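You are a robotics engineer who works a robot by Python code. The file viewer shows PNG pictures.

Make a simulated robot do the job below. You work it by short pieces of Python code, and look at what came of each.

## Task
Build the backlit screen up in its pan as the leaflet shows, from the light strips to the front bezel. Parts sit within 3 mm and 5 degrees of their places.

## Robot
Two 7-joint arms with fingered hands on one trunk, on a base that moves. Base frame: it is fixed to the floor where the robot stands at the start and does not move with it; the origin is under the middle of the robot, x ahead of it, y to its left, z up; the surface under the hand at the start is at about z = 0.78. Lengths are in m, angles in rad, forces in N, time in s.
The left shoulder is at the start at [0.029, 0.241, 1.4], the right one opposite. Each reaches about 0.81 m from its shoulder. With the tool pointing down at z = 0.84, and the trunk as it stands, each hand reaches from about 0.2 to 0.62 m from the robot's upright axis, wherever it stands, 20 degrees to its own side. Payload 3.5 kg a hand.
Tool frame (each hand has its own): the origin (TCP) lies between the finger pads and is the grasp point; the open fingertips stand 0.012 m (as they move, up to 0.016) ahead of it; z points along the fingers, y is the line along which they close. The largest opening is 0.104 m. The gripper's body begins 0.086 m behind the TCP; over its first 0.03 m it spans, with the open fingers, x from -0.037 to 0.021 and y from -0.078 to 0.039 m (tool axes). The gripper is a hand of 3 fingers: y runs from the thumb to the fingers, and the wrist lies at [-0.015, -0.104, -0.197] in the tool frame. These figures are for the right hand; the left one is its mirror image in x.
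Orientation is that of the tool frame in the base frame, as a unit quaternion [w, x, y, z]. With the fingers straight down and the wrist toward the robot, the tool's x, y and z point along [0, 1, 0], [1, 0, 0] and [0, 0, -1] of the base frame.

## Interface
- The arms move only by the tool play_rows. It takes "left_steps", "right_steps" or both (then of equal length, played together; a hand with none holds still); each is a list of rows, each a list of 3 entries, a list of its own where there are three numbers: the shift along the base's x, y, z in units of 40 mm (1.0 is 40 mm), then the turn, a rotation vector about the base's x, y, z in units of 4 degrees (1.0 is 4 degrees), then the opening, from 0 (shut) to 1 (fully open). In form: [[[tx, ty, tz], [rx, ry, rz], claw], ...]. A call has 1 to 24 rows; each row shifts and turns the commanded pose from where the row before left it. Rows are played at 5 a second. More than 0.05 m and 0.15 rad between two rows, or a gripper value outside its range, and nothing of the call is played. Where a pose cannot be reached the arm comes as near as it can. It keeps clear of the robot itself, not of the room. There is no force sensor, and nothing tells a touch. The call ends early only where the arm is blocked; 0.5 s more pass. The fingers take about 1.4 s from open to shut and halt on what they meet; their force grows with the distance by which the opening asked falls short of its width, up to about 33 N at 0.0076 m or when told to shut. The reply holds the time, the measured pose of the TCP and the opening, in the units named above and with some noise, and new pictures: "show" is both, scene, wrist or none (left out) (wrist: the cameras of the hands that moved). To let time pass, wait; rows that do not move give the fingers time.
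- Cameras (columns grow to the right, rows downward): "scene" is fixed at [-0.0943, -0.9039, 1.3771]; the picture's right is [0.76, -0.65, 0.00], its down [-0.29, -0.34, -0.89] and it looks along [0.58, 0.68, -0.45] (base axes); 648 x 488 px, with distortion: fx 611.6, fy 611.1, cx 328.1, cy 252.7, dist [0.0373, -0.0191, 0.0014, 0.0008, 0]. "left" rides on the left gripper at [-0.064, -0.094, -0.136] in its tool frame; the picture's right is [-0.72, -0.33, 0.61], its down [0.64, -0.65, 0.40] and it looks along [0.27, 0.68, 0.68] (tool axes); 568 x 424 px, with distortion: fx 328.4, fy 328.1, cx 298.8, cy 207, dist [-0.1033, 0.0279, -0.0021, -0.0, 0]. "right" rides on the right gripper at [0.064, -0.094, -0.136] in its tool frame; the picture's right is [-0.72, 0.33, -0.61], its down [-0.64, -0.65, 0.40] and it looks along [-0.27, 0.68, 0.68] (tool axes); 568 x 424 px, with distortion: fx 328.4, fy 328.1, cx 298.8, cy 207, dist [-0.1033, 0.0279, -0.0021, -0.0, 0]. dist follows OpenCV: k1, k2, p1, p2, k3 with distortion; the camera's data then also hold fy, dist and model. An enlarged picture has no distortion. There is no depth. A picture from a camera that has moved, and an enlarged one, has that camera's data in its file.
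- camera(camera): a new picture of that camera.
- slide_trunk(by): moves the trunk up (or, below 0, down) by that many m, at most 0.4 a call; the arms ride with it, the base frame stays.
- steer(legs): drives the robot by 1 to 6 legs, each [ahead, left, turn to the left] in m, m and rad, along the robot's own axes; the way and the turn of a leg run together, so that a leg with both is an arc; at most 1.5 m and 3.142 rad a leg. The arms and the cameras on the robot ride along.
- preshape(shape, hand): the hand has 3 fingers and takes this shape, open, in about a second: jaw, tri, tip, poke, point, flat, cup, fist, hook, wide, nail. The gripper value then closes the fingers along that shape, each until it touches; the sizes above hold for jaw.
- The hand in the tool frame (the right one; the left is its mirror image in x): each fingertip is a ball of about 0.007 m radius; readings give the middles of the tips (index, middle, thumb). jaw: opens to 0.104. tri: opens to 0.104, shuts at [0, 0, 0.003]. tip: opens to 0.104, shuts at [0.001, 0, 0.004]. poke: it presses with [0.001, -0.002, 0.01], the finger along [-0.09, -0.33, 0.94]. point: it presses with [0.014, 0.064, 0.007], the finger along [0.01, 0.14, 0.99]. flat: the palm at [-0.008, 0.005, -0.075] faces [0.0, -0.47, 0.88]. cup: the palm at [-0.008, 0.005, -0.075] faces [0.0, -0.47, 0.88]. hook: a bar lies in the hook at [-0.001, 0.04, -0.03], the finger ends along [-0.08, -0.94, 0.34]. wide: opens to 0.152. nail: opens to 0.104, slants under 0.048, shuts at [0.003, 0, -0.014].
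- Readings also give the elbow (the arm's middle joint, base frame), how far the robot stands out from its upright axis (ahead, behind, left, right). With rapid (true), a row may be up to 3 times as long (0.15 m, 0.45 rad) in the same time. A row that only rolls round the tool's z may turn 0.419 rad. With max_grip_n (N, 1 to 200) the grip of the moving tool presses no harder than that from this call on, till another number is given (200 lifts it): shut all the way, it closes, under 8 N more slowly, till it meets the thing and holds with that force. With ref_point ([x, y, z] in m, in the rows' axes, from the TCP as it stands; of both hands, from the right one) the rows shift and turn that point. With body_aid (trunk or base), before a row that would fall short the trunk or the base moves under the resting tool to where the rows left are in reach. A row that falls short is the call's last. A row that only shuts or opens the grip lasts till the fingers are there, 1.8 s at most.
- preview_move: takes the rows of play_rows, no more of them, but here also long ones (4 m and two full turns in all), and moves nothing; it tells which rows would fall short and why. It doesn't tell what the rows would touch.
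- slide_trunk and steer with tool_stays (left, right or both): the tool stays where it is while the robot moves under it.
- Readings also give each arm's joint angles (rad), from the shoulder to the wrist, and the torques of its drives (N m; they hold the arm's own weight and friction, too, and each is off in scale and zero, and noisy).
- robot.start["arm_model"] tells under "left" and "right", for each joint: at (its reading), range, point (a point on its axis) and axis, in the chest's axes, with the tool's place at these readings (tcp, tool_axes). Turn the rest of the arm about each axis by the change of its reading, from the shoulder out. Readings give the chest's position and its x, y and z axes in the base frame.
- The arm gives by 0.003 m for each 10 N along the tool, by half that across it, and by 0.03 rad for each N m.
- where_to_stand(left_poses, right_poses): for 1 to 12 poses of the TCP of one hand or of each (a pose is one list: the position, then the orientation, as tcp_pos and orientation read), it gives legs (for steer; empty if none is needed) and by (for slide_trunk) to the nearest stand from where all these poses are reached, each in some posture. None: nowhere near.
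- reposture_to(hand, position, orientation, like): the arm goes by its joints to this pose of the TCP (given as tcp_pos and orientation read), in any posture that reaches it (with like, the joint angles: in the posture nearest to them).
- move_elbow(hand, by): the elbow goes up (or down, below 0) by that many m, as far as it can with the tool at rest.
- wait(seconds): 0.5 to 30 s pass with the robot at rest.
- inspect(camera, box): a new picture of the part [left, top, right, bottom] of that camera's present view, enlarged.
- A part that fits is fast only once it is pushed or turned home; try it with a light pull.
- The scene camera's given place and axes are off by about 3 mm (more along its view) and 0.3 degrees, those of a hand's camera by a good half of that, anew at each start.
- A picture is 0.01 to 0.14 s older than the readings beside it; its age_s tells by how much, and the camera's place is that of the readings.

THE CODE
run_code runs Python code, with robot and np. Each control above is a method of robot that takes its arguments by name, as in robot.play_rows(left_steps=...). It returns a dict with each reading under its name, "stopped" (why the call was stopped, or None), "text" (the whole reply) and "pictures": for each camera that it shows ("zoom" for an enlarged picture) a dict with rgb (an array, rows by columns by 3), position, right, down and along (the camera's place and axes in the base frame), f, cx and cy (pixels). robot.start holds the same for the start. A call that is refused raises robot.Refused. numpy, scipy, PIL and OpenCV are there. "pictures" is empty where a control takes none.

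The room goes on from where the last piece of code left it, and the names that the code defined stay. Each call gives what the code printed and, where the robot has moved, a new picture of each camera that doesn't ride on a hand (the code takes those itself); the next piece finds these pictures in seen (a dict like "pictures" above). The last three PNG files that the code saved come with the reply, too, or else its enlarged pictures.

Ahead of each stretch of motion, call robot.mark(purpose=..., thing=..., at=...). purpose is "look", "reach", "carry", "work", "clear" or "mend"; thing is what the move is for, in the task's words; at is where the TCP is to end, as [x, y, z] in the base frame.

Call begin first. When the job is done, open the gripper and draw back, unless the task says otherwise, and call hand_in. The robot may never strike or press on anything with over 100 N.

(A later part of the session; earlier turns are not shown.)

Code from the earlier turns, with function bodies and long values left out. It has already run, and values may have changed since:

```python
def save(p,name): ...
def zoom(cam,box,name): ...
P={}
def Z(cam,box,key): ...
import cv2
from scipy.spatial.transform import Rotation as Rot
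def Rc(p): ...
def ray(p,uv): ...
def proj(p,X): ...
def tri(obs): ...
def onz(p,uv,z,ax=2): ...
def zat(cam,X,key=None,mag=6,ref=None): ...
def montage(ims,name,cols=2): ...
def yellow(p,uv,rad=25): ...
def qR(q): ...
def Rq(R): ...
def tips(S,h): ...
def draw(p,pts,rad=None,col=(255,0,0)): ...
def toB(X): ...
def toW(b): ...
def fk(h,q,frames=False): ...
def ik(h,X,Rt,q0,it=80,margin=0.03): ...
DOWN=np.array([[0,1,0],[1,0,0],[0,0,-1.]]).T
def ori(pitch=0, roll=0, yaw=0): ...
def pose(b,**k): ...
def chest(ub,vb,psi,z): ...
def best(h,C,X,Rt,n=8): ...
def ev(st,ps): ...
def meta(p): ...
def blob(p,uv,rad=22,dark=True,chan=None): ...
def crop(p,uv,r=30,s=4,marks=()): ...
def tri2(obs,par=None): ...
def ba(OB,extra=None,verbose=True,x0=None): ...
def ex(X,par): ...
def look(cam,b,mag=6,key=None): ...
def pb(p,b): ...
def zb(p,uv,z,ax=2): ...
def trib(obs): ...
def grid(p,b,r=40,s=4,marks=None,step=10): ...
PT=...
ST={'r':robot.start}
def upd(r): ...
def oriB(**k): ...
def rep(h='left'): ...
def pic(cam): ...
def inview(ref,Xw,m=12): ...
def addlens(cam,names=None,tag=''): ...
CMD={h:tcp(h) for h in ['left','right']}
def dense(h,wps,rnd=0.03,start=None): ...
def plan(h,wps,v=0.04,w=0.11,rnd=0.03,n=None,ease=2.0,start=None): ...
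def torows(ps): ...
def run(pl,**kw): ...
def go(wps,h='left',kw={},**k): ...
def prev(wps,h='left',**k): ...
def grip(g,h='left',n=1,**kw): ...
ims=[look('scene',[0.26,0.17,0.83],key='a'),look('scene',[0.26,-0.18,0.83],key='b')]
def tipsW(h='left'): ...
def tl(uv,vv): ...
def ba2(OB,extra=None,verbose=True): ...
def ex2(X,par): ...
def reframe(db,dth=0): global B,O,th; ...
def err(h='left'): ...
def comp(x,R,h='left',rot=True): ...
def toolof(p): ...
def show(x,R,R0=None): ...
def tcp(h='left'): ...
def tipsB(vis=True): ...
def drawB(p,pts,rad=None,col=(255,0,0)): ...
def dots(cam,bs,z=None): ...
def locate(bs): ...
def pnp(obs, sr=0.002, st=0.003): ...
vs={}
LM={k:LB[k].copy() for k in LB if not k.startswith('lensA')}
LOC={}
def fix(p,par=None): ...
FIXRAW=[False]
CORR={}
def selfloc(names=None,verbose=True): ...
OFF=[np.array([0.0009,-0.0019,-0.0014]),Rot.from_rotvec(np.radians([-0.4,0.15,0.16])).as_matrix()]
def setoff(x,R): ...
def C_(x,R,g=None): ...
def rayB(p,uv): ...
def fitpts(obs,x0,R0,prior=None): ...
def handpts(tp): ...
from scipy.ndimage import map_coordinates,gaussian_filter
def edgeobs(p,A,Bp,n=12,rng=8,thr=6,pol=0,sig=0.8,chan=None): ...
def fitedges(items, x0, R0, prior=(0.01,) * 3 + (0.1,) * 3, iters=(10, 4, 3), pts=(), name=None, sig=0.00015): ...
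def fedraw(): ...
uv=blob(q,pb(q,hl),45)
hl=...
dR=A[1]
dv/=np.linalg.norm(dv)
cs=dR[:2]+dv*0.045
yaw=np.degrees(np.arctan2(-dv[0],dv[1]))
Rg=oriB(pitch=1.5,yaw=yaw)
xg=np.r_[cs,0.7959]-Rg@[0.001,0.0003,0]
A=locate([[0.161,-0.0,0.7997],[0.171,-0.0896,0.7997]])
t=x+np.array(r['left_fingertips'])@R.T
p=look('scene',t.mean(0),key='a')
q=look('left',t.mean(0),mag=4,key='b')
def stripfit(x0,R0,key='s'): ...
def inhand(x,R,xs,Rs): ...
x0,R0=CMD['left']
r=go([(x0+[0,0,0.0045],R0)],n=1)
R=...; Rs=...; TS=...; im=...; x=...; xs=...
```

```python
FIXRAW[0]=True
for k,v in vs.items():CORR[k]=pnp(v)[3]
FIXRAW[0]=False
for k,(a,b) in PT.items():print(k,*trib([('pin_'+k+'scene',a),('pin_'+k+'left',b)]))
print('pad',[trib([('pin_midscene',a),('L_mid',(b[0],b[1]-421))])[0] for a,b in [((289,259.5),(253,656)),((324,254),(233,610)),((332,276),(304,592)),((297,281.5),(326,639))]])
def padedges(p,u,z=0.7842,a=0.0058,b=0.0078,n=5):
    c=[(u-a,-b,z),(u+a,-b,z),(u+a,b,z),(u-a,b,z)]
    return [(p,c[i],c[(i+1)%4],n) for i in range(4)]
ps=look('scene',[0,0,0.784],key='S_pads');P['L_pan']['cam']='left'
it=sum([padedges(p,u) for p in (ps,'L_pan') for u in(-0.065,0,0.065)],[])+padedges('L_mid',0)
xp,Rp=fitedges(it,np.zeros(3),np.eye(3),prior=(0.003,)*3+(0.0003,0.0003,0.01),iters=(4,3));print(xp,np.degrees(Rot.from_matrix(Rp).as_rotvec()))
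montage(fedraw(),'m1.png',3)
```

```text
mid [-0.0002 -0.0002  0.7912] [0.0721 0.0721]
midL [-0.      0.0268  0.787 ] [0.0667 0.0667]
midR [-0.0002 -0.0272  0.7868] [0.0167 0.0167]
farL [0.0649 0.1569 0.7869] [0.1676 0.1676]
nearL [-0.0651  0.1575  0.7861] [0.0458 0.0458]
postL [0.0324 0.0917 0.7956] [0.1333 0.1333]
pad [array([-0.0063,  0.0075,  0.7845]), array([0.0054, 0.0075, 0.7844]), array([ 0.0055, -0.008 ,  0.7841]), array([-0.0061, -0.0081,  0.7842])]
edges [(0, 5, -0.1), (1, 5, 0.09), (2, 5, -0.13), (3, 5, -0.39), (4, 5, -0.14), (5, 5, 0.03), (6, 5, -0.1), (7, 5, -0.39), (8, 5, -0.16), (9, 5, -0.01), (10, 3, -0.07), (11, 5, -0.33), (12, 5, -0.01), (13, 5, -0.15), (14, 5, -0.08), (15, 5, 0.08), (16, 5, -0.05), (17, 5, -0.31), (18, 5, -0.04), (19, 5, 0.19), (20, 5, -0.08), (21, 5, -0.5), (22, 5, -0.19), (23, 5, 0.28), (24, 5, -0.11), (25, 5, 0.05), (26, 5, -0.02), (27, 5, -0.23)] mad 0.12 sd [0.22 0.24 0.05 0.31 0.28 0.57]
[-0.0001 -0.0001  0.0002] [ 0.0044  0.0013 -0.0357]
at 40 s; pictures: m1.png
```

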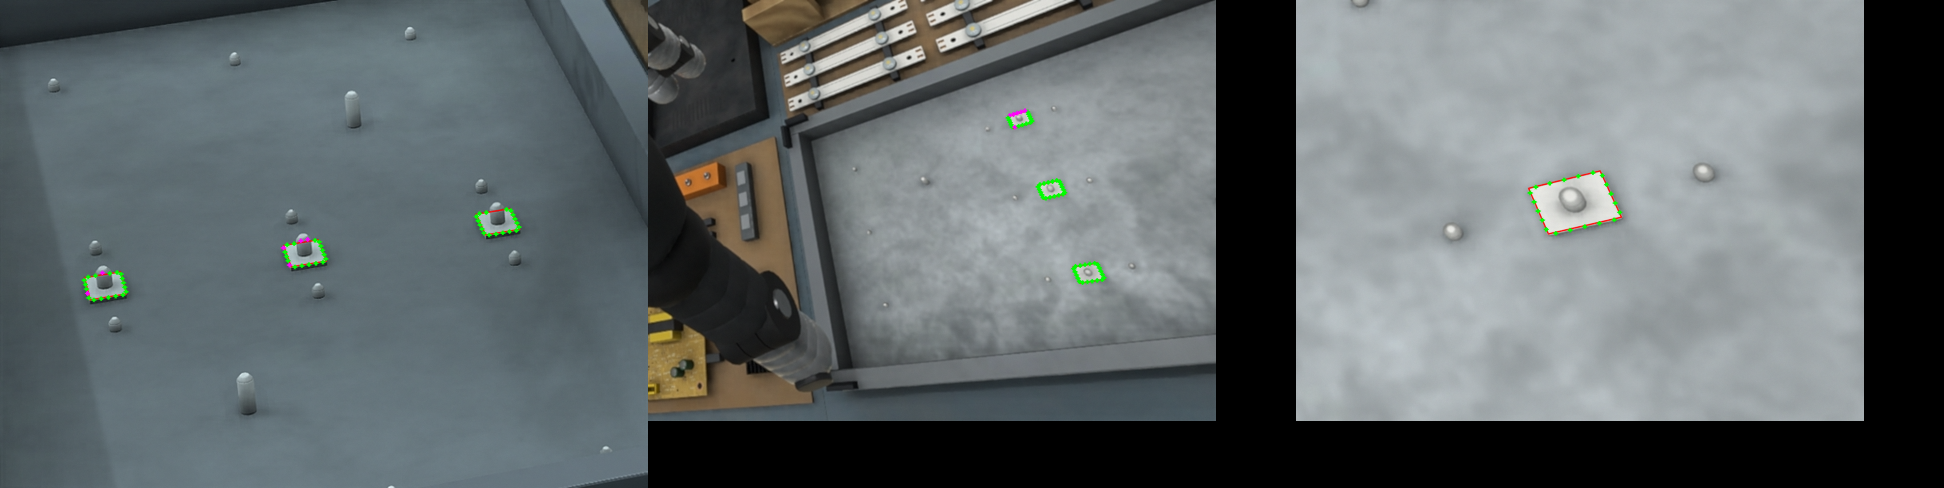

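```python
PINS={}
for u in(-0.065,0,0.065):
    for v in(-0.157,-0.027,0.027,0.157):PINS[(u,v)]=np.array([u-0.0001,v-0.0001,0.7869])
    PINS[(u,0)]=np.array([u-0.0001,-0.0001,0.7912])
PINS['pL']=np.array([0.0324,0.0918,0.7957]);PINS['pR']=np.array([-0.0326,-0.092,0.7957])
def bright(p,uv,rad):
    g=gaussian_filter(p['rgb'].astype(float).mean(2),1.0);u,v=int(round(uv[0])),int(round(uv[1]));H,W=g.shape
    if not(rad<u<W-rad-1 and rad<v<H-rad-1):return None
    s=g[v-rad:v+rad+1,u-rad:u+rad+1];bg=np.median(s);hi=s.max()
    if hi-bg<25:return None
    k=np.unravel_index(s.argmax(),s.shape);n,lab=cv2.connectedComponents((s>bg+0.7*(hi-bg)).astype(np.uint8));m=lab==lab[k]
    if m[0].any() or m[-1].any() or m[:,0].any() or m[:,-1].any():return None
    yy,xx=np.mgrid[-rad:rad+1,-rad:rad+1];return np.array([u+xx[m].mean(),v+yy[m].mean()])
def panloc(skip=(),show=None):
    FIXRAW[0]=True
    try:
        ref=pic('left');v=[];ims=[];nm=[]
        for k,b in list(PINS.items())+list(LM.items()):
            if k in skip or (isinstance(k,tuple) and k[1]==0):continue
            Xw=toW(b)
            if not inview(ref,Xw):continue
            p=zat('left',Xw,ref=ref);pr=proj(fix(p),Xw);d=(Xw-p['position'])@p['along']
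            uv=yellow(p,pr,int(0.006*p['f']/d)) if k in LM else bright(p,pr,int(0.0045*p['f']/d))
            if uv is not None:v.append((p,uv,Xw));nm.append(k);ims.append(crop(p,pr,50,2,[uv]))
        x,R,res,c=pnp(v)
        while res.max()>0.35 and len(v)>3:
            i=res.argmax();print('drop',nm[i],res[i].round(2));v.pop(i);nm.pop(i);x,R,res,c=pnp(v)
    finally:FIXRAW[0]=False
    CORR[tuple(ref['position'])]=c;LOC.update(x=x,R=R,c=c,ims=ims)
    print('loc',list(zip(nm,res.round(2).tolist())),'\n   ',x,np.degrees(Rot.from_matrix(R@DOWN.T).as_rotvec()).round(2),'vs cmd',((x-CMD['left'][0])*1000).round(2))
    return x,R
def holdpose(xt,Rt,T_):
    Rh=Rt@T_[1].T;return np.array(xt)-Rh@T_[0],Rh
setoff(x,R)
tgt=np.array([0.0649,-0.0921,0.7915]);xh,Rh=holdpose(tgt+[0,0,0.004],np.eye(3),TS)
robot.mark(purpose='carry',thing='first light strip',at=[float(a) for a in toW(xh)])
r=go([C_([x[0],x[1],0.838],R),C_([xh[0],xh[1],0.838],Rh),C_(xh,Rh)],v=0.03,rnd=0.018)
x,R=panloc();xs,Rs=stripfit(x+R@TS[0],R@TS[1]);TS=inhand(x,R,xs,Rs)
montage(fedraw(),'m1.png');montage(LOC['ims'],'m2.png',6)
```

```text
left rows 8 t 42.1 at [ 0.0645 -0.0909  0.7989] err mm [ 0.68  0.4  -1.22] deg [0.2  0.14 0.14] w 0.0133 q [-0.54  0.24  0.18  1.95 -0.06 -0.81  0.59]
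loc [((0, -0.157), 0.1), ((0.065, 0.027), 0.11), ('lensC_R', 0.05), ('lensB_R', 0.08)] 
    [ 0.0642 -0.0917  0.7991] [ 0.08 -0.99 -0.04] vs cmd [ 0.36 -0.45 -1.04]
fit res mm [0.07 0.07 0.  ]
edges [(0, 6, 0.06), (1, 6, 0.1), (2, 6, -0.16), (3, 6, -0.02), (4, 6, 0.06), (5, 6, -0.08), (6, 5, 0.09)] mad 0.07 sd [0.08 0.07 0.09 1.96 6.77 1.14]
strip [ 0.0646 -0.0902  0.7956] [0.17 0.41 0.03] 3
   in hand mm [1.5  0.37 3.48] deg [0.08 1.41 0.07]
at 42 s; pictures: scene, m1.png, m2.png
```

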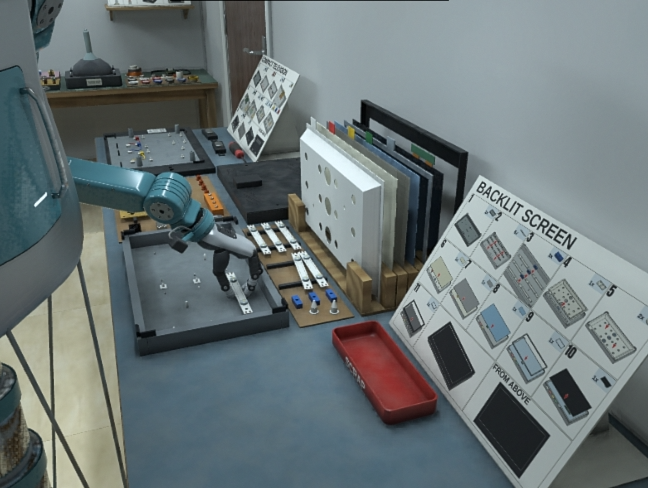

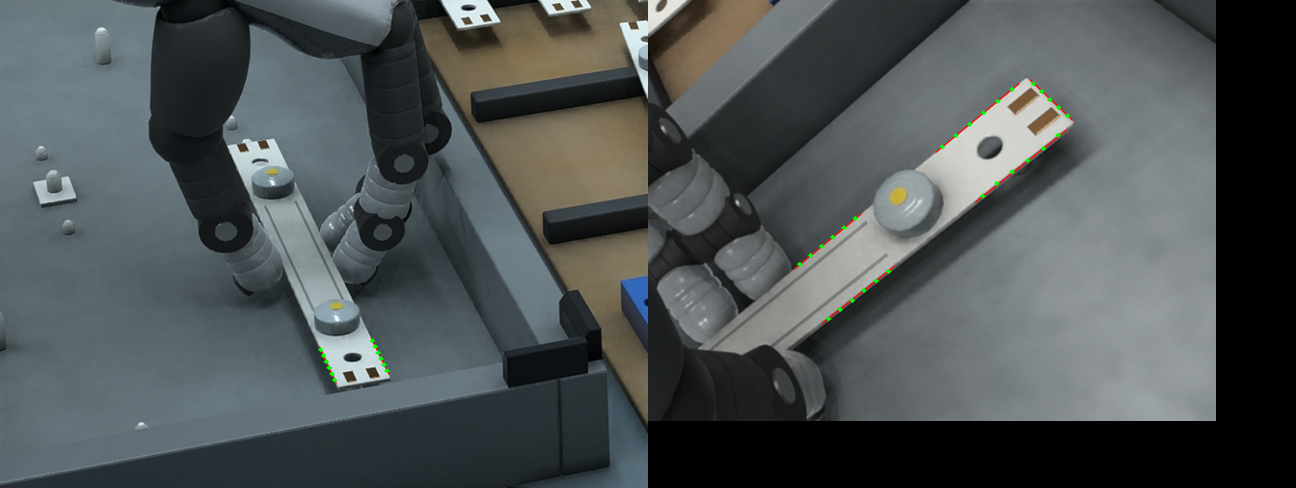

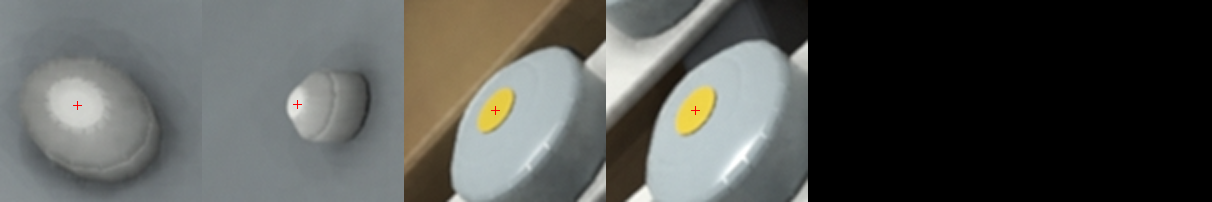

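```python
setoff(x,R);xh,Rh=holdpose(tgt,Rot.from_euler('y',0.4,degrees=True).as_matrix(),TS)
r=go([C_(xh+[0,0,0.002],Rh),C_(xh,Rh)],n=2,rnd=0.001)
x,R=panloc();xs,Rs=stripfit(x+R@TS[0],R@TS[1]);TS=inhand(x,R,xs,Rs)
for e in(-1,1):print('hole err mm',((xs+Rs@[0,e*0.065,0]-tgt-[0,e*0.065,0])*1000).round(2))
p=look('scene',xs,key='a');montage([grid(p,xs,r=150,s=3,marks=[])],'m1.png',1)
```

```text
left rows 2 t 43.0 at [ 0.0639 -0.0948  0.7963] err mm [-0.25 -1.67  0.28] deg [-0.34 -0.05  0.1 ] w 0.0134 q [-0.53  0.24  0.17  1.94 -0.05 -0.79  0.6 ]
loc [((0, -0.157), 0.11), ((0.065, 0.027), 0.13), ('lensC_R', 0.06), ('lensB_R', 0.1)] 
    [ 0.0648 -0.0945  0.7963] [-0.65 -1.23 -0.02] vs cmd [ 0.65 -1.39  0.26]
fit res mm [0.06 0.06 0.  ]
edges [(0, 6, 0.06), (1, 6, 0.11), (2, 6, -0.12), (3, 6, -0.02), (4, 6, 0.05), (5, 6, -0.08), (6, 5, 0.08)] mad 0.08 sd [0.08 0.07 0.09 2.01 6.69 1.17]
strip [ 0.0652 -0.0928  0.7928] [-0.72  0.53 -0.84] 3
   in hand mm [1.82 0.37 3.51] deg [-0.07  1.77 -0.8 ]
hole err mm [-0.65 -0.64  2.08]
hole err mm [ 1.25 -0.67  0.44]
at 43 s; pictures: scene, m1.png
```

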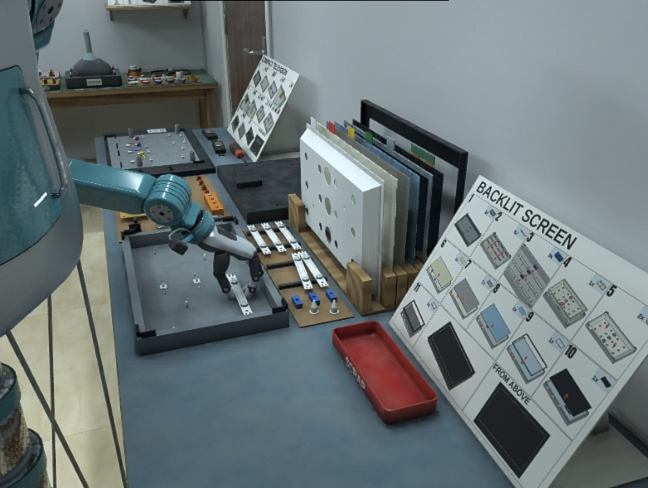

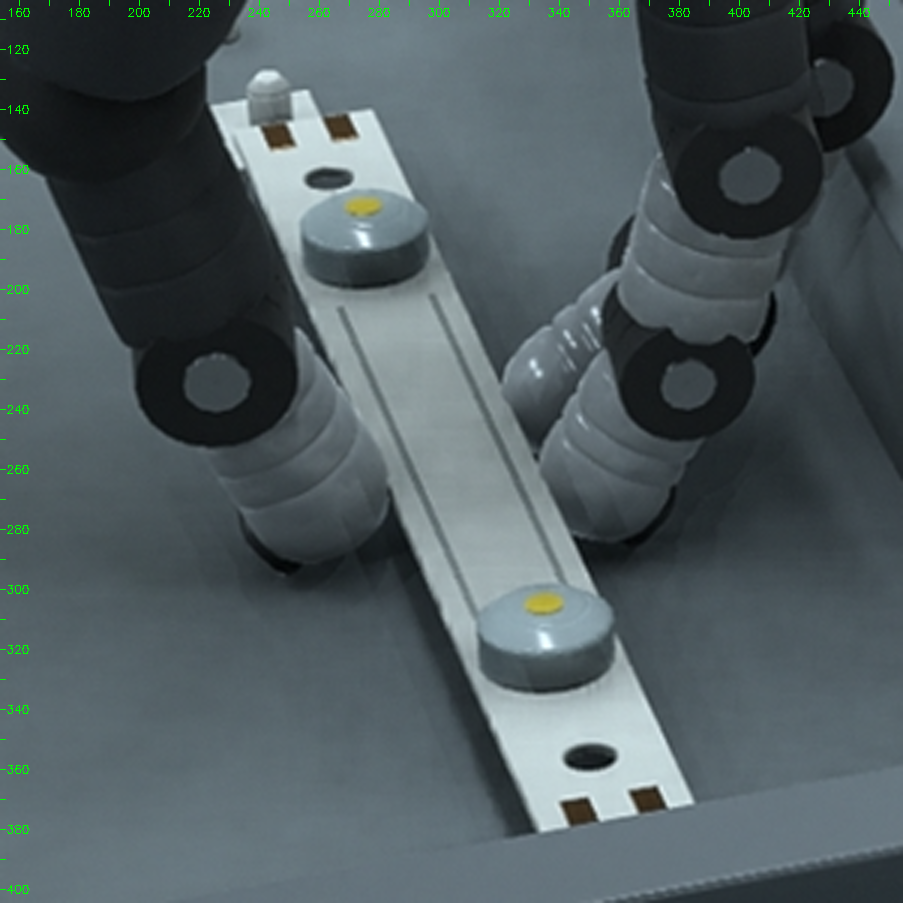

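```python
def nudge(dx,drot=(0,0,0),g=None,n=1,**kw):
    x0,R0=CMD['left'];return go([(x0+np.array(dx),Rot.from_rotvec(np.radians(drot)).as_matrix()@R0,g)],n=n,kw=kw)
def holeerr(xs,Rs,tgt):
    for e in(-1,1):print('   hole err mm',((xs+Rs@[0,e*0.065,0]-tgt-[0,e*0.065,0])*1000).round(2))
r=nudge([-0.0003,0.0005,0.0016],[0.4,0,0.8])
x,R=panloc();xs,Rs=stripfit(x+R@TS[0],R@TS[1]);TS=inhand(x,R,xs,Rs);holeerr(xs,Rs,tgt)
```

```text
left rows 1 t 43.9 at [ 0.0655 -0.095   0.7956] err mm [ 1.67 -2.33 -2.04] deg [-0.23  0.12  0.13] w 0.0127 q [-0.53  0.23  0.18  1.94 -0.07 -0.81  0.6 ]
loc [((0, -0.157), 0.1), ((0.065, 0.027), 0.12), ('lensC_R', 0.04), ('lensB_R', 0.1)] 
    [ 0.0649 -0.0944  0.7963] [-0.11 -1.04  0.8 ] vs cmd [ 1.12 -1.73 -1.29]
fit res mm [0.03 0.03 0.  ]
edges [(0, 6, 0.07), (1, 6, 0.12), (2, 6, -0.09), (3, 6, -0.05), (4, 6, 0.08), (5, 6, -0.06), (6, 5, 0.08)] mad 0.08 sd [0.08 0.07 0.09 2.02 6.66 1.17]
strip [ 0.0653 -0.0929  0.7928] [-0.14  0.1   0.77] 3
   in hand mm [1.48 0.36 3.54] deg [-0.02  1.13 -0.04]
   hole err mm [ 1.31 -0.78  1.45]
   hole err mm [-0.44 -0.79  1.14]
at 44 s; pictures: scene, 781_zoom.png, 783_zoom.png, 786_zoom.png
```

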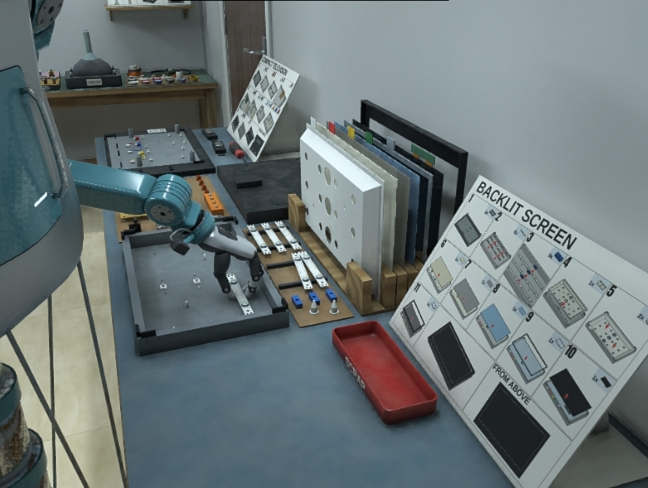

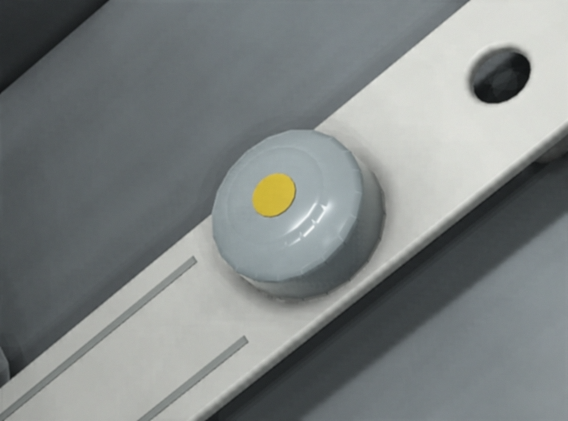

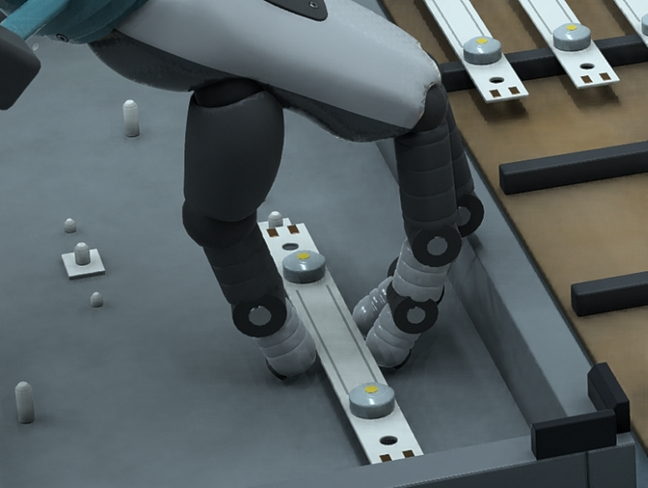

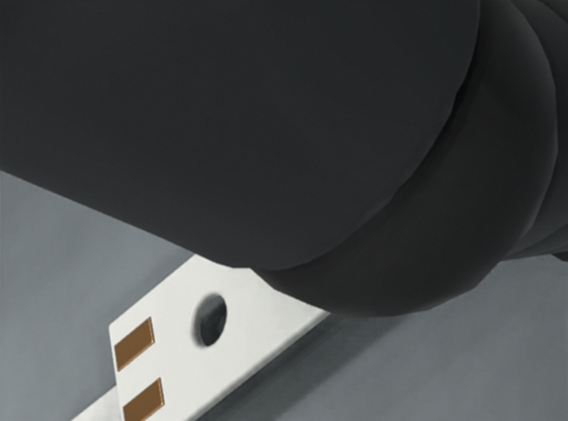

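```python
r=nudge([-0.0004,0.001,0.0008],[0.1,0,-0.75])
x,R=panloc();xs,Rs=stripfit(x+R@TS[0],R@TS[1]);TS=inhand(x,R,xs,Rs);holeerr(xs,Rs,tgt)
montage(fedraw(),'m1.png')
```

```text
left rows 1 t 44.3 at [ 0.0644 -0.0924  0.7968] err mm [ 0.96 -0.79 -1.64] deg [-0.23  0.13  0.49] w 0.0124 q [-0.53  0.24  0.18  1.95 -0.06 -0.81  0.6 ]
loc [((0, -0.157), 0.11), ((0.065, 0.027), 0.12), ('lensC_R', 0.05), ('lensB_R', 0.08)] 
    [ 0.0641 -0.0927  0.7974] [-0.05 -1.08  0.32] vs cmd [ 0.73 -1.01 -1.03]
fit res mm [0.01 0.01 0.  ]
edges [(0, 6, 0.09), (1, 6, 0.1), (2, 6, -0.18), (3, 6, -0.02), (4, 6, 0.04), (5, 6, -0.08), (6, 5, 0.07)] mad 0.08 sd [0.08 0.07 0.09 1.99 6.67 1.24]
strip [ 0.0647 -0.0914  0.7937] [ 0.14 -0.25  1.01] 3
   in hand mm [1.3  0.5  3.73] deg [0.2  0.83 0.69]
   hole err mm [0.94 0.75 2.01]
   hole err mm [-1.34  0.73  2.33]
at 44 s; pictures: scene, m1.png
```

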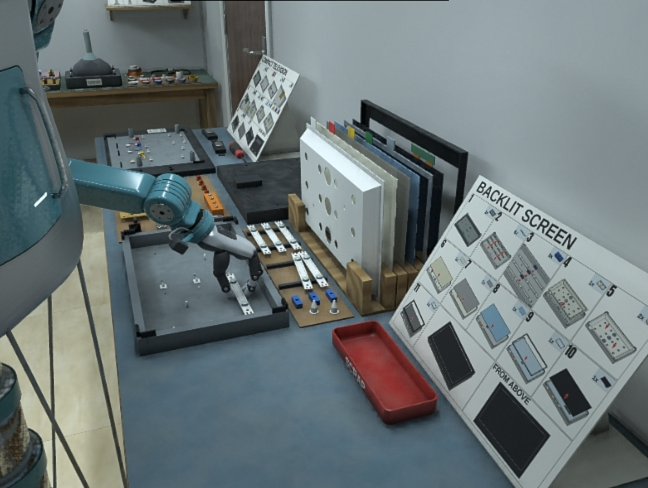

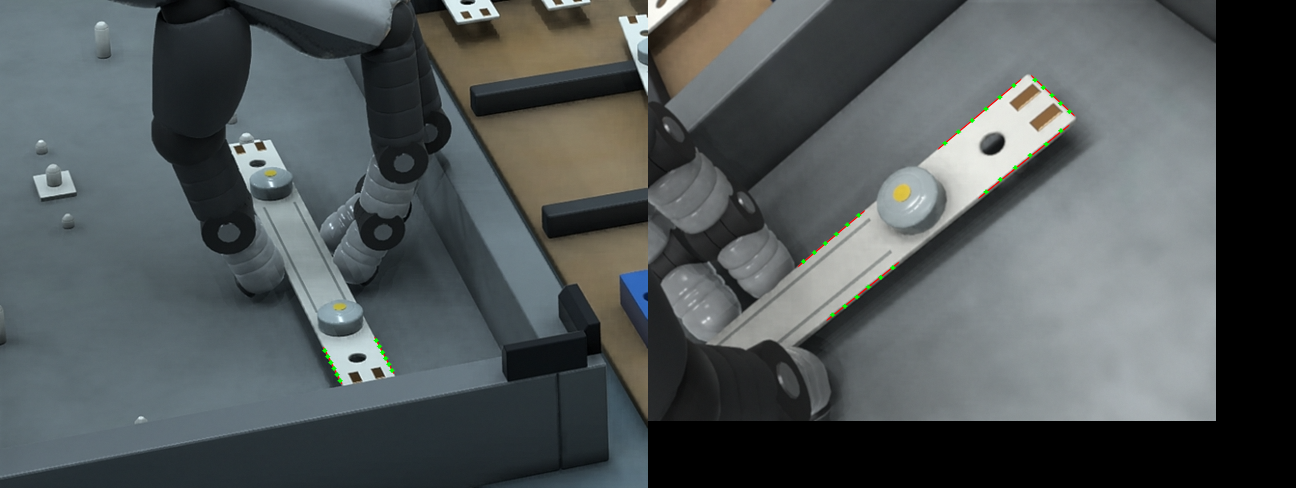

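```python
r=nudge([0.0002,-0.0006,0.0],[0,0,-0.85],n=2)
x,R=panloc();xs,Rs=stripfit(x+R@TS[0],R@TS[1]);TS=inhand(x,R,xs,Rs);holeerr(xs,Rs,tgt)
montage(fedraw(),'m1.png')
```

```text
left rows 2 t 44.7 at [ 0.0642 -0.0924  0.7977] err mm [ 0.6  -0.11 -0.74] deg [-0.33  0.18  0.54] w 0.0124 q [-0.54  0.24  0.17  1.94 -0.05 -0.8   0.59]
loc [((0, -0.157), 0.07), ((0.065, 0.027), 0.08), ('lensC_R', 0.04), ('lensB_R', 0.08)] 
    [ 0.064  -0.0927  0.7975] [-0.15 -1.03 -0.38] vs cmd [ 0.44 -0.49 -0.91]
fit res mm [0.05 0.05 0.  ]
edges [(0, 6, 0.06), (1, 6, 0.1), (2, 6, -0.14), (3, 6, -0.0), (4, 6, 0.01), (5, 6, -0.1), (6, 5, 0.06)] mad 0.09 sd [0.08 0.06 0.1  2.01 6.74 1.29]
strip [ 0.0646 -0.0915  0.7937] [ 0.04 -0.38  0.38] 3
   in hand mm [1.29 0.49 3.79] deg [0.2  0.65 0.76]
   hole err mm [0.14 0.64 2.18]
   hole err mm [-0.72  0.64  2.27]
at 45 s; pictures: scene, m1.png
```

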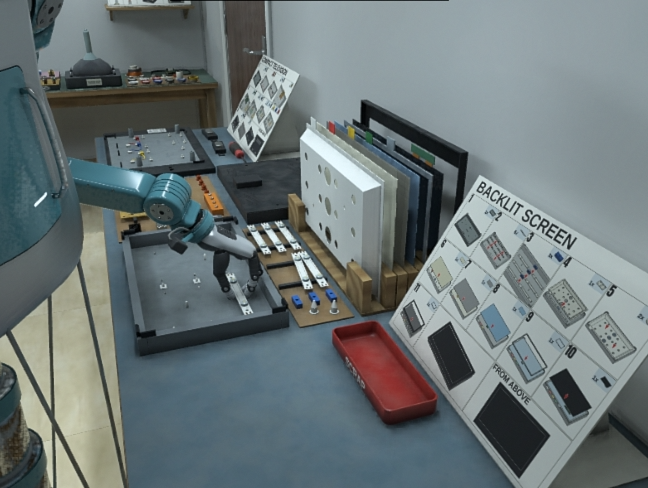

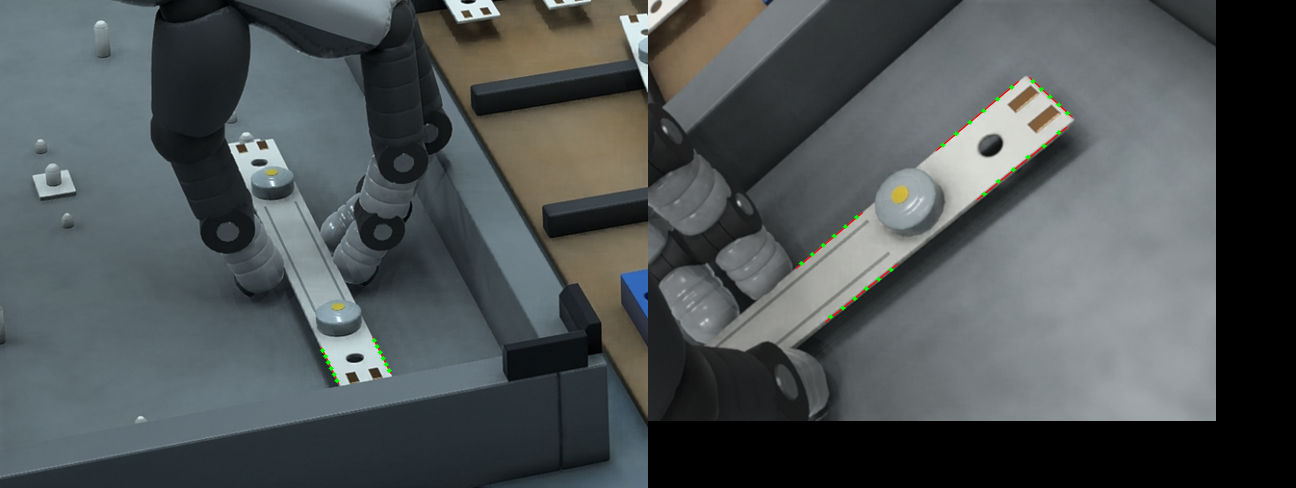

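```python
r=grip(0.19);print(r['left_fingertips'])
x,R=panloc();xs,Rs=stripfit(np.array([0.0649,-0.0921,0.7843]),np.eye(3));holeerr(xs,Rs,np.array([0.0649,-0.0921,0.7843]))
montage([P['sa'],P['sl']],'m1.png')
```

```text
left rows 1 t 45.7 at [ 0.0643 -0.0924  0.7977] err mm [ 0.67 -0.15 -0.73] deg [-0.33  0.18  0.46] w 0.0177 q [-0.54  0.25  0.17  1.94 -0.05 -0.8   0.59]
[[-0.0075, 0.0172, 0.0041], [0.0106, 0.0169, 0.0043], [-0.0008, -0.0189, 0.0037]]
loc [((0, -0.157), 0.07), ((0.065, 0.027), 0.07), ('lensC_R', 0.06), ('lensB_R', 0.08)] 
    [ 0.0641 -0.0928  0.7976] [-0.14 -1.05 -0.56] vs cmd [ 0.53 -0.56 -0.83]
fit res mm [0.07 0.07 0.  ]
edges [(0, 3, 0.15), (1, 2, 0.3), (2, 6, -0.08), (3, 6, 0.03), (4, 6, -0.14), (5, 6, -0.06), (6, 5, 0.06)] mad 0.07 sd [0.1  0.06 0.13 2.64 7.53 1.72]
strip [ 0.0651 -0.0918  0.7842] [-0.07  0.29  0.25] 3
   hole err mm [ 0.52  0.25 -0.03]
   hole err mm [-0.05  0.25 -0.18]
at 46 s; pictures: scene, m1.png
```

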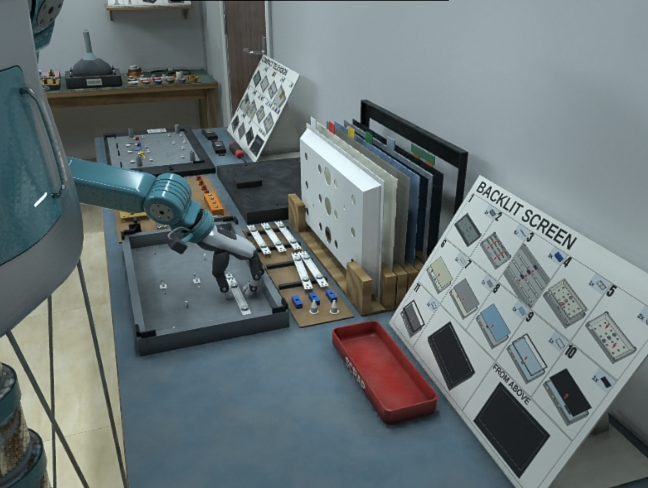

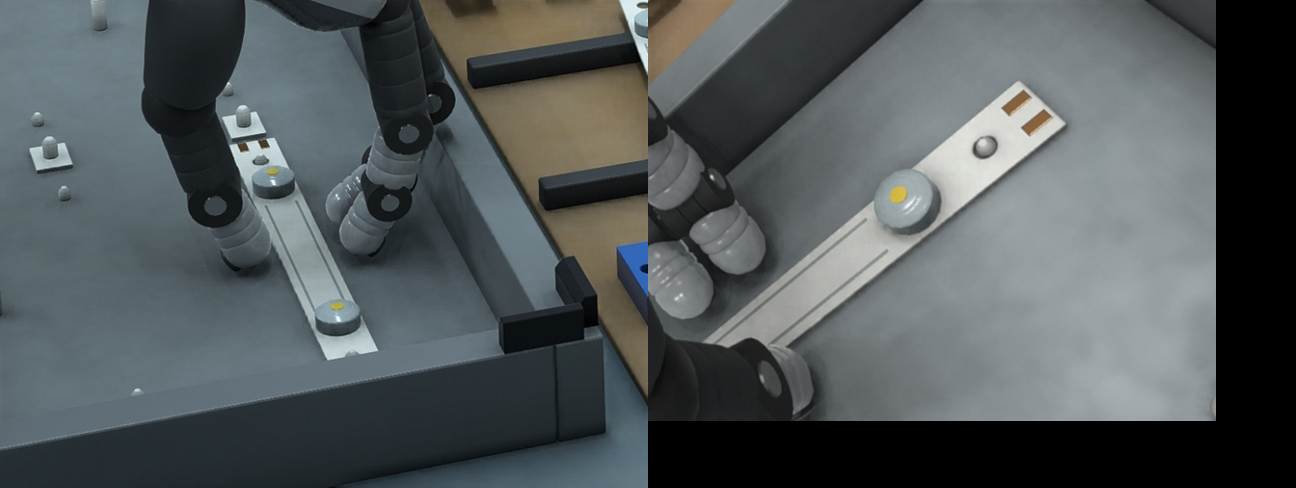

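```python
setoff(x,R)
Rp_=oriB(pitch=-6);xp=np.array([0.0649-0.018,-0.094,0.7965])
robot.mark(purpose='work',thing='first light strip',at=[float(a) for a in toW(xp)])
r=go([C_([x[0]-0.002,x[1],0.805],R),C_([xp[0],xp[1],0.806],Rp_),C_(xp,Rp_)],v=0.012,rnd=0.004,ease=1)
x,R=panloc();xs,Rs=stripfit(np.array([0.0649,-0.0921,0.7843]),np.eye(3));holeerr(xs,Rs,np.array([0.0649,-0.0921,0.7843]));print(r['left_joint torques'])
montage([P['sa'],P['sl']],'m1.png')
```

```text
left rows 4 t 47.0 at [ 0.0479 -0.0941  0.7979] err mm [ 1.57 -0.67  0.56] deg [-0.15 -0.59 -0.09] w 0.0178 q [-0.53  0.28  0.16  1.98  0.03 -0.94  0.57]
loc [((0, -0.157), 0.11), ((0.065, 0.027), 0.12), ('lensC_R', 0.07), ('lensB_R', 0.11)] 
    [ 0.0482 -0.0943  0.7989] [ 0.22  5.28 -0.49] vs cmd [ 1.88 -0.9   1.6 ]
fit res mm [0.09 0.09 0.  ]
edges [(0, 3, 0.18), (1, 2, 0.35), (2, 6, -0.09), (3, 6, 0.03), (4, 6, -0.14), (5, 6, -0.05), (6, 5, 0.06)] mad 0.07 sd [0.1  0.06 0.13 2.79 7.63 1.8 ]
strip [ 0.065  -0.0921  0.7841] [-0.01  0.24  0.32] 3
   hole err mm [ 0.46 -0.03 -0.14]
   hole err mm [-0.27 -0.03 -0.17]
[-1.36, 2.43, 1.06, 2.68, 0.02, -0.23, -0.03]
at 47 s; pictures: scene, m1.png
```

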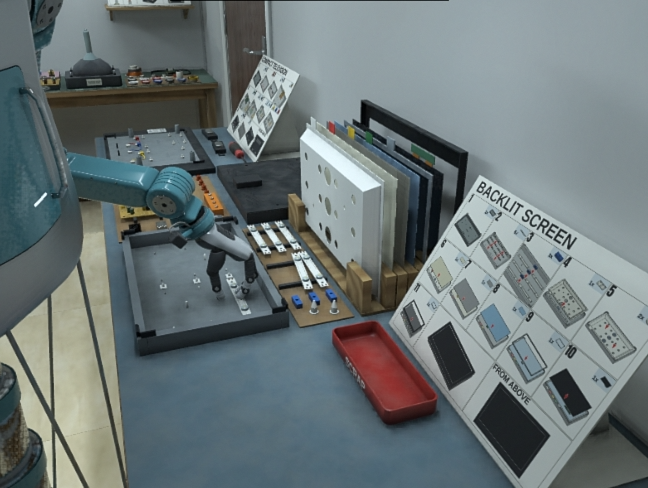

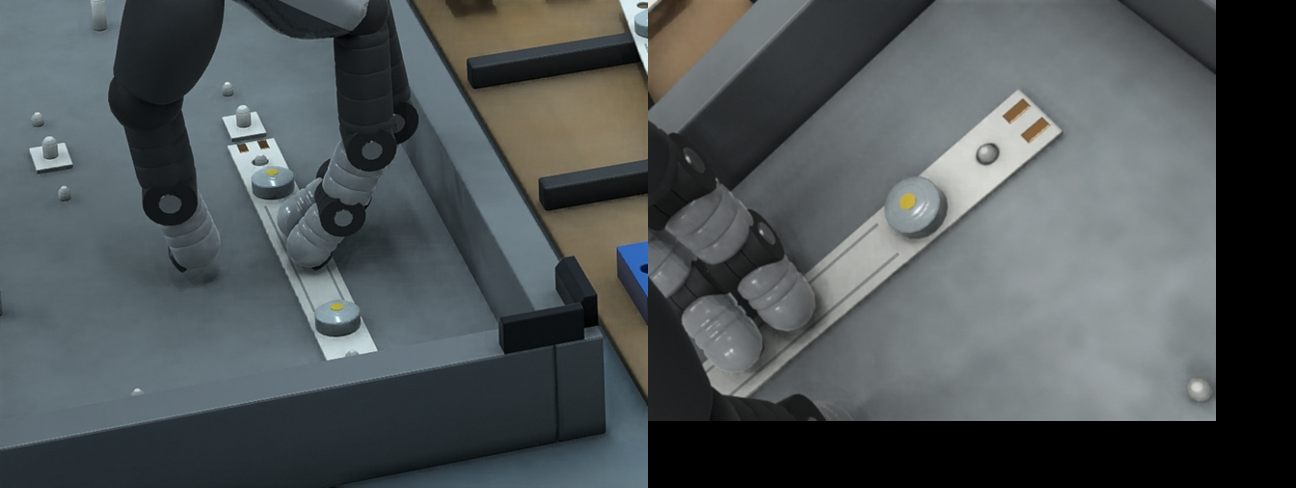

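```python
def sdot(b):
    d=dots('scene',[b])[0];return None if d is None else zb(d[0],d[1],b[2])
LM['farR_L']=sdot([0.065,-0.047,0.7909]);LM['farR_R']=sdot([0.065,-0.137,0.7909]);print(LM['farR_L'],LM['farR_R'])
for k in [(0.065,-0.157),(0.065,-0.027)]:pass
BL=sdot([0.207,0.004,0.7997]);BR=sdot([0.2,-0.0856,0.7997]);print('B',BL,BR)
for k in ['lensC_L','lensC_R','lensD_R','lensD_L','lensE_R','lensF_R']:print(k,((sdot(LM[k])-LM[k])*1000).round(2))
HL={}
for i,u in enumerate([0.161,0.195,0.229]):
    b=[u,-0.1523,0.7936];p=look('scene',b);uv=blob(p,pb(p,b),26,chan=2);HL['br%d'%i]=zb(p,uv,0.7936)
print(HL)
for i,b in enumerate([[0.1825,-0.188,0.8078],[0.2169,-0.2005,0.8078]]):
    p=look('scene',b,key='a');print(pb(p,b),bright(p,pb(p,b),10));ims[i]=grid(p,b,r=30,s=5)
montage(ims[:2],'m1.png')
```

```text
[ 0.0646 -0.0474  0.7909] [ 0.065  -0.1373  0.7909]
B [0.212  0.0039 0.7997] [ 0.2001 -0.0852  0.7997]
lensC_L [2.65 0.14 0.  ]
lensC_R [-0.13  0.03  0.  ]
lensD_R [-0.07 -0.27  0.  ]
lensD_L [ 0.05 -0.09  0.  ]
lensE_R [0.03 0.04 0.  ]
lensF_R [0.06 0.16 0.  ]
{'br0': array([ 0.1609, -0.1524,  0.7936]), 'br1': array([ 0.1948, -0.1526,  0.7936]), 'br2': array([ 0.2289, -0.1525,  0.7936])}
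[304.2577 255.5956] [303.75   256.5417]
[304.352  255.7154] [303.6364 258.3182]
at 47 s; pictures: m1.png
```

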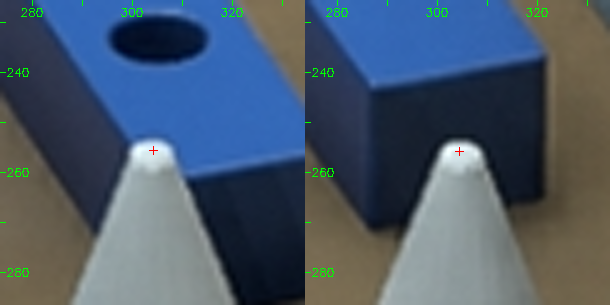

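```python
LM['lensC_L']=sdot(LM['lensC_L']);del LM['lensB_R']
def findlm(p,k,b):
    Xw=toW(b);pr=proj(fix(p),Xw);d=(Xw-p['position'])@p['along'];s=p['f']/d
    if k in LM:return yellow(p,pr,int(0.006*s))
    if k in HL:return blob(p,pr,int(0.0062*s),chan=2)
    return bright(p,pr,int(0.0045*s))
def panloc(skip=(),verbose=True):
    FIXRAW[0]=True
    try:
        ref=pic('left');v=[];ims=[];nm=[]
        for k,b in list(PINS.items())+list(LM.items())+list(HL.items()):
            if k in skip or (isinstance(k,tuple) and k[1]==0):continue
            Xw=toW(b)
            if not inview(ref,Xw):continue
            p=zat('left',Xw,ref=ref,mag=4 if k in HL else 6);uv=findlm(p,k,b)
            if uv is not None:v.append((p,uv,Xw));nm.append(k);ims.append(crop(p,uv,50,2,[uv]))
        if len(v)<2:print('TOO FEW landmarks',nm);return toolof(ref)
        x,R,res,c=pnp(v)
        while res.max()>0.35 and len(v)>3:
            i=res.argmax();v.pop(i);nm.pop(i);x,R,res,c=pnp(v)
    finally:FIXRAW[0]=False
    CORR[tuple(ref['position'])]=c;LOC.update(x=x,R=R,c=c,ims=ims,n=len(v),res=res)
    if verbose:print('loc n',len(v),'max res',res.max().round(2),x,np.degrees(Rot.from_matrix(R@DOWN.T).as_rotvec()).round(2),'vs cmd',((x-CMD['left'][0])*1000).round(2))
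    return x,R
for k in [(0.065,-0.157),(0.065,-0.027)]:PINS.pop(k)
def cy(L,Rr):
    d=L[:2]-Rr[:2];return (L[:2]+Rr[:2])/2,np.degrees(np.arctan2(-d[0],d[1]))
cB,yB=cy(BL,BR);print(cB,yB)
OFF[0]=np.array([0.0004,-0.0018,-0.0009]);OFF[1]=Rot.from_rotvec(np.radians([-0.1,0.1,0.15])).as_matrix()
Ra=oriB(pitch=1.5,yaw=yB);Rb=oriB(pitch=1.5,yaw=0);f_=np.array([0.0022,0.0135,0])
xa=np.r_[cB,0.8042]-Ra@f_;xb=np.array([0.193,cB[1],0.8042])-Rb@f_
robot.mark(purpose='mend',thing='second light strip',at=[float(a) for a in toW(xb)])
r=go([C_([x[0],x[1],0.84],oriB(pitch=-3)),C_([xa[0],xa[1],0.84],Ra),C_(xa,Ra)],v=0.035,rnd=0.018)
r=go([C_(xb,Rb)],n=4,ease=1)
x,R=panloc();BL=sdot([0.194,0.004,0.7997]);BR=sdot([0.193,-0.0856,0.7997]);print(BL,BR)
montage([look('scene',[0.19,-0.04,0.80]),pic('left')],'m1.png')
```

```text
[ 0.2061 -0.0407] -7.5885677929799185
left rows 9 t 49.3 at [ 0.1934 -0.0404  0.806 ] err mm [ 1.45 -1.15  1.22] deg [-0.24 -0.27  0.23] w 0.0182 q [-0.26  0.58  0.16  1.57  0.41 -0.7   0.34]
left rows 4 t 50.5 at [ 0.182  -0.0418  0.8053] err mm [ 2.9  -0.77  0.57] deg [-0.32 -0.22  0.02] w 0.0194 q [-0.27  0.47  0.23  1.64  0.24 -0.78  0.45]
loc n 7 max res 0.09 [ 0.1814 -0.0422  0.8051] [-0.37 -1.85 -0.07] vs cmd [ 2.31 -1.13  0.39]
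None [ 0.1948 -0.0852  0.7997]
at 51 s; pictures: scene, m1.png
```

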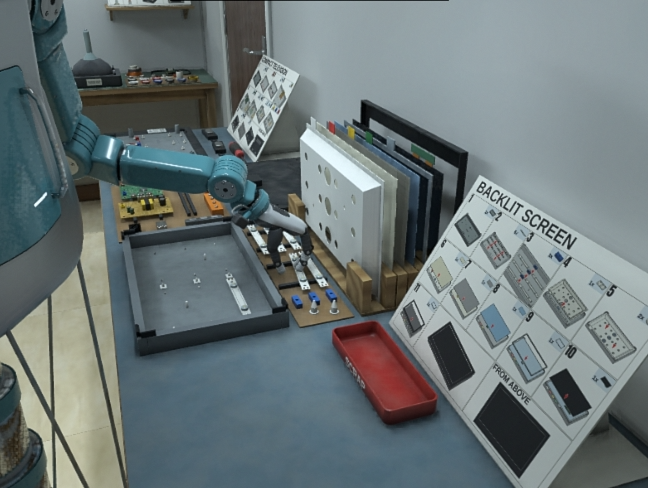

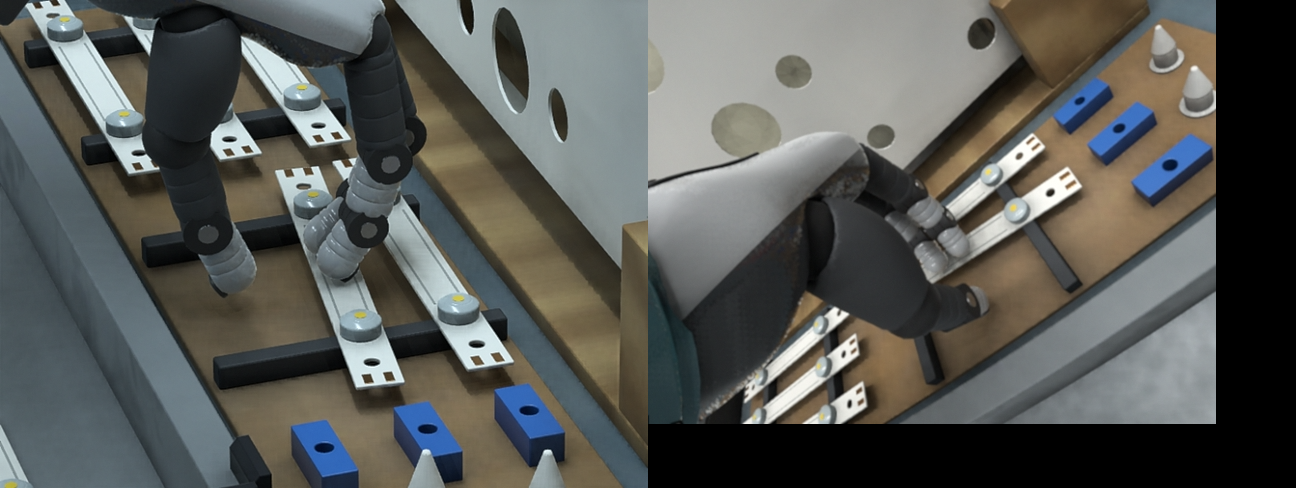

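```python
r=nudge([-0.007,0,0],[0,0,3],n=2)
x,R=panloc();BL=sdot([0.2,0.004,0.7997]);BR=sdot([0.189,-0.0856,0.7997]);print(BL,BR)
montage([look('scene',[0.19,-0.04,0.80]),pic('left')],'m1.png')
```

```text
left rows 2 t 51.5 at [ 0.1743 -0.0431  0.8051] err mm [ 2.24 -2.    0.36] deg [-0.26 -0.32  0.14] w 0.0174 q [-0.28  0.42  0.25  1.67  0.18 -0.81  0.49]
loc n 8 max res 0.08 [ 0.1743 -0.0427  0.8059] [-0.21 -1.93  2.92] vs cmd [ 2.22 -1.63  1.1 ]
[0.2032 0.0045 0.7997] [ 0.1917 -0.0849  0.7997]
at 52 s; pictures: scene, m1.png
```

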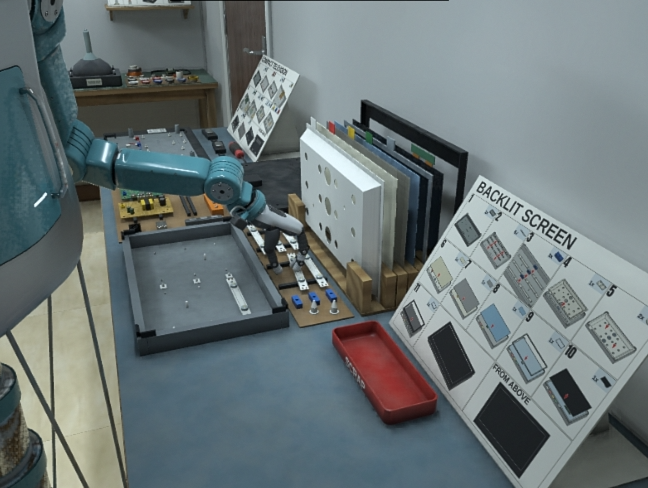

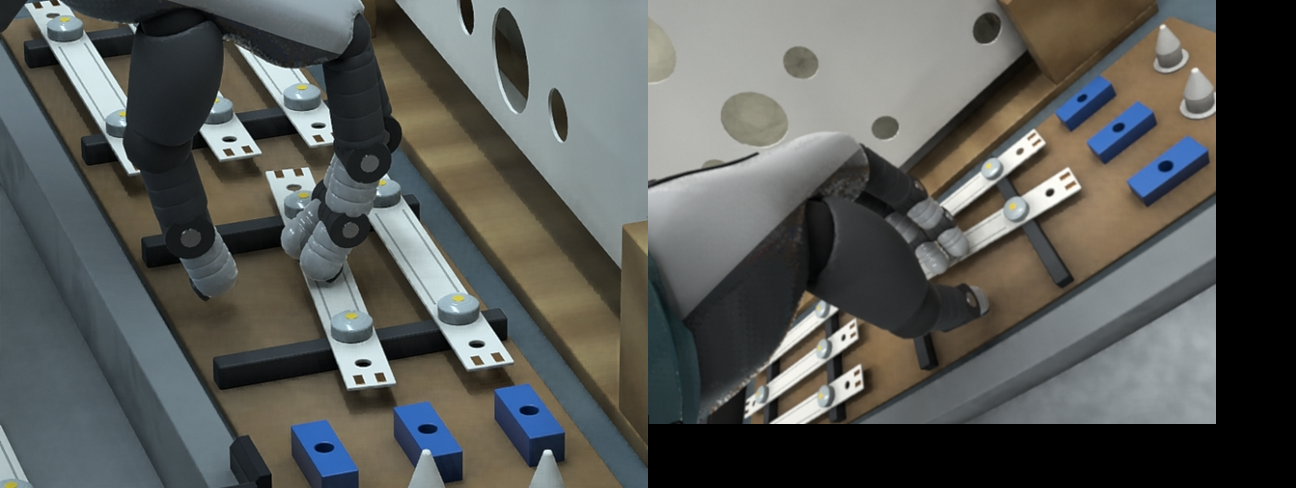

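```python
ZG=0.7962
def gpose(c,yaw,off,dy=0.0):
    Rg=oriB(pitch=1.5,yaw=yaw);Rs=Rot.from_euler('z',yaw,degrees=True).as_matrix()
    return np.r_[c,ZG]+Rs@[dy-0.0004,off-0.001,0],Rg,Rs
def descend(xg,Rg,n=3):
    x,R=panloc();setoff(x,R);xm=np.r_[xg[:2],x[2]-0.003]
    r=go([C_(xm,Rg),C_(xg,Rg)],n=n,rnd=0.002);x,R=panloc();print('   miss mm',((x-xg)*1000).round(2));return x,R
cB,yB=cy(BL,BR);xg,Rg,Rs=gpose(cB,yB,-0.013,-0.0005)
OFF[0]=np.array([0.0004,-0.0018,-0.0009])
robot.mark(purpose='reach',thing='second light strip',at=[float(a) for a in toW(xg)])
r=go([C_(x+[0,0,0.008],R,0.175),C_(xg+[0,0,0.016],Rg,0.175)],v=0.02,rnd=0.004)
BL=sdot(BL) if sdot(BL) is not None else BL;BR=sdot(BR);cB,yB=cy(BL,BR);print(cB,yB);xg,Rg,Rs=gpose(cB,yB,-0.013,-0.0005)
x,R=descend(xg,Rg);print(ST['r']['left_fingertips'],sdot(BL),sdot(BR),sdot(LM['lensC_R']))
p=look('scene',x,key='a');q=look('left',x,mag=4,key='b')
montage([grid(p,x,r=110,s=3,marks=[]),q],'m1.png')
```

```text
left rows 5 t 52.9 at [ 0.194  -0.0529  0.8115] err mm [-0.37 -0.73 -1.56] deg [-0.05 -0.11  0.05] w 0.0154 q [-0.24  0.56  0.16  1.61  0.37 -0.75  0.35]
[ 0.1963 -0.0399] -7.377989835058363
loc n 5 max res 0.09 [ 0.1943 -0.053   0.812 ] [-0.15 -1.74 -7.48] vs cmd [-0.08 -0.81 -1.13]
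left rows 3 t 53.8 at [ 0.1931 -0.054   0.7966] err mm [-0.53 -1.1  -0.68] deg [ 0.07  0.06 -0.11] w 0.0154 q [-0.22  0.55  0.14  1.55  0.36 -0.71  0.34]
loc n 4 max res 0.09 [ 0.1936 -0.0537  0.7967] [ 0.02 -1.32 -7.46] vs cmd [-0.   -0.86 -0.64]
   miss mm [ 0.08 -0.05  0.49]
[[-0.006, 0.0156, 0.004], [0.0104, 0.0157, 0.0043], [-0.0001, -0.0182, 0.0036]] [0.202  0.0049 0.7997] [ 0.1906 -0.0845  0.7997] [ 0.2333 -0.0855  0.7997]
at 54 s; pictures: scene, m1.png
```

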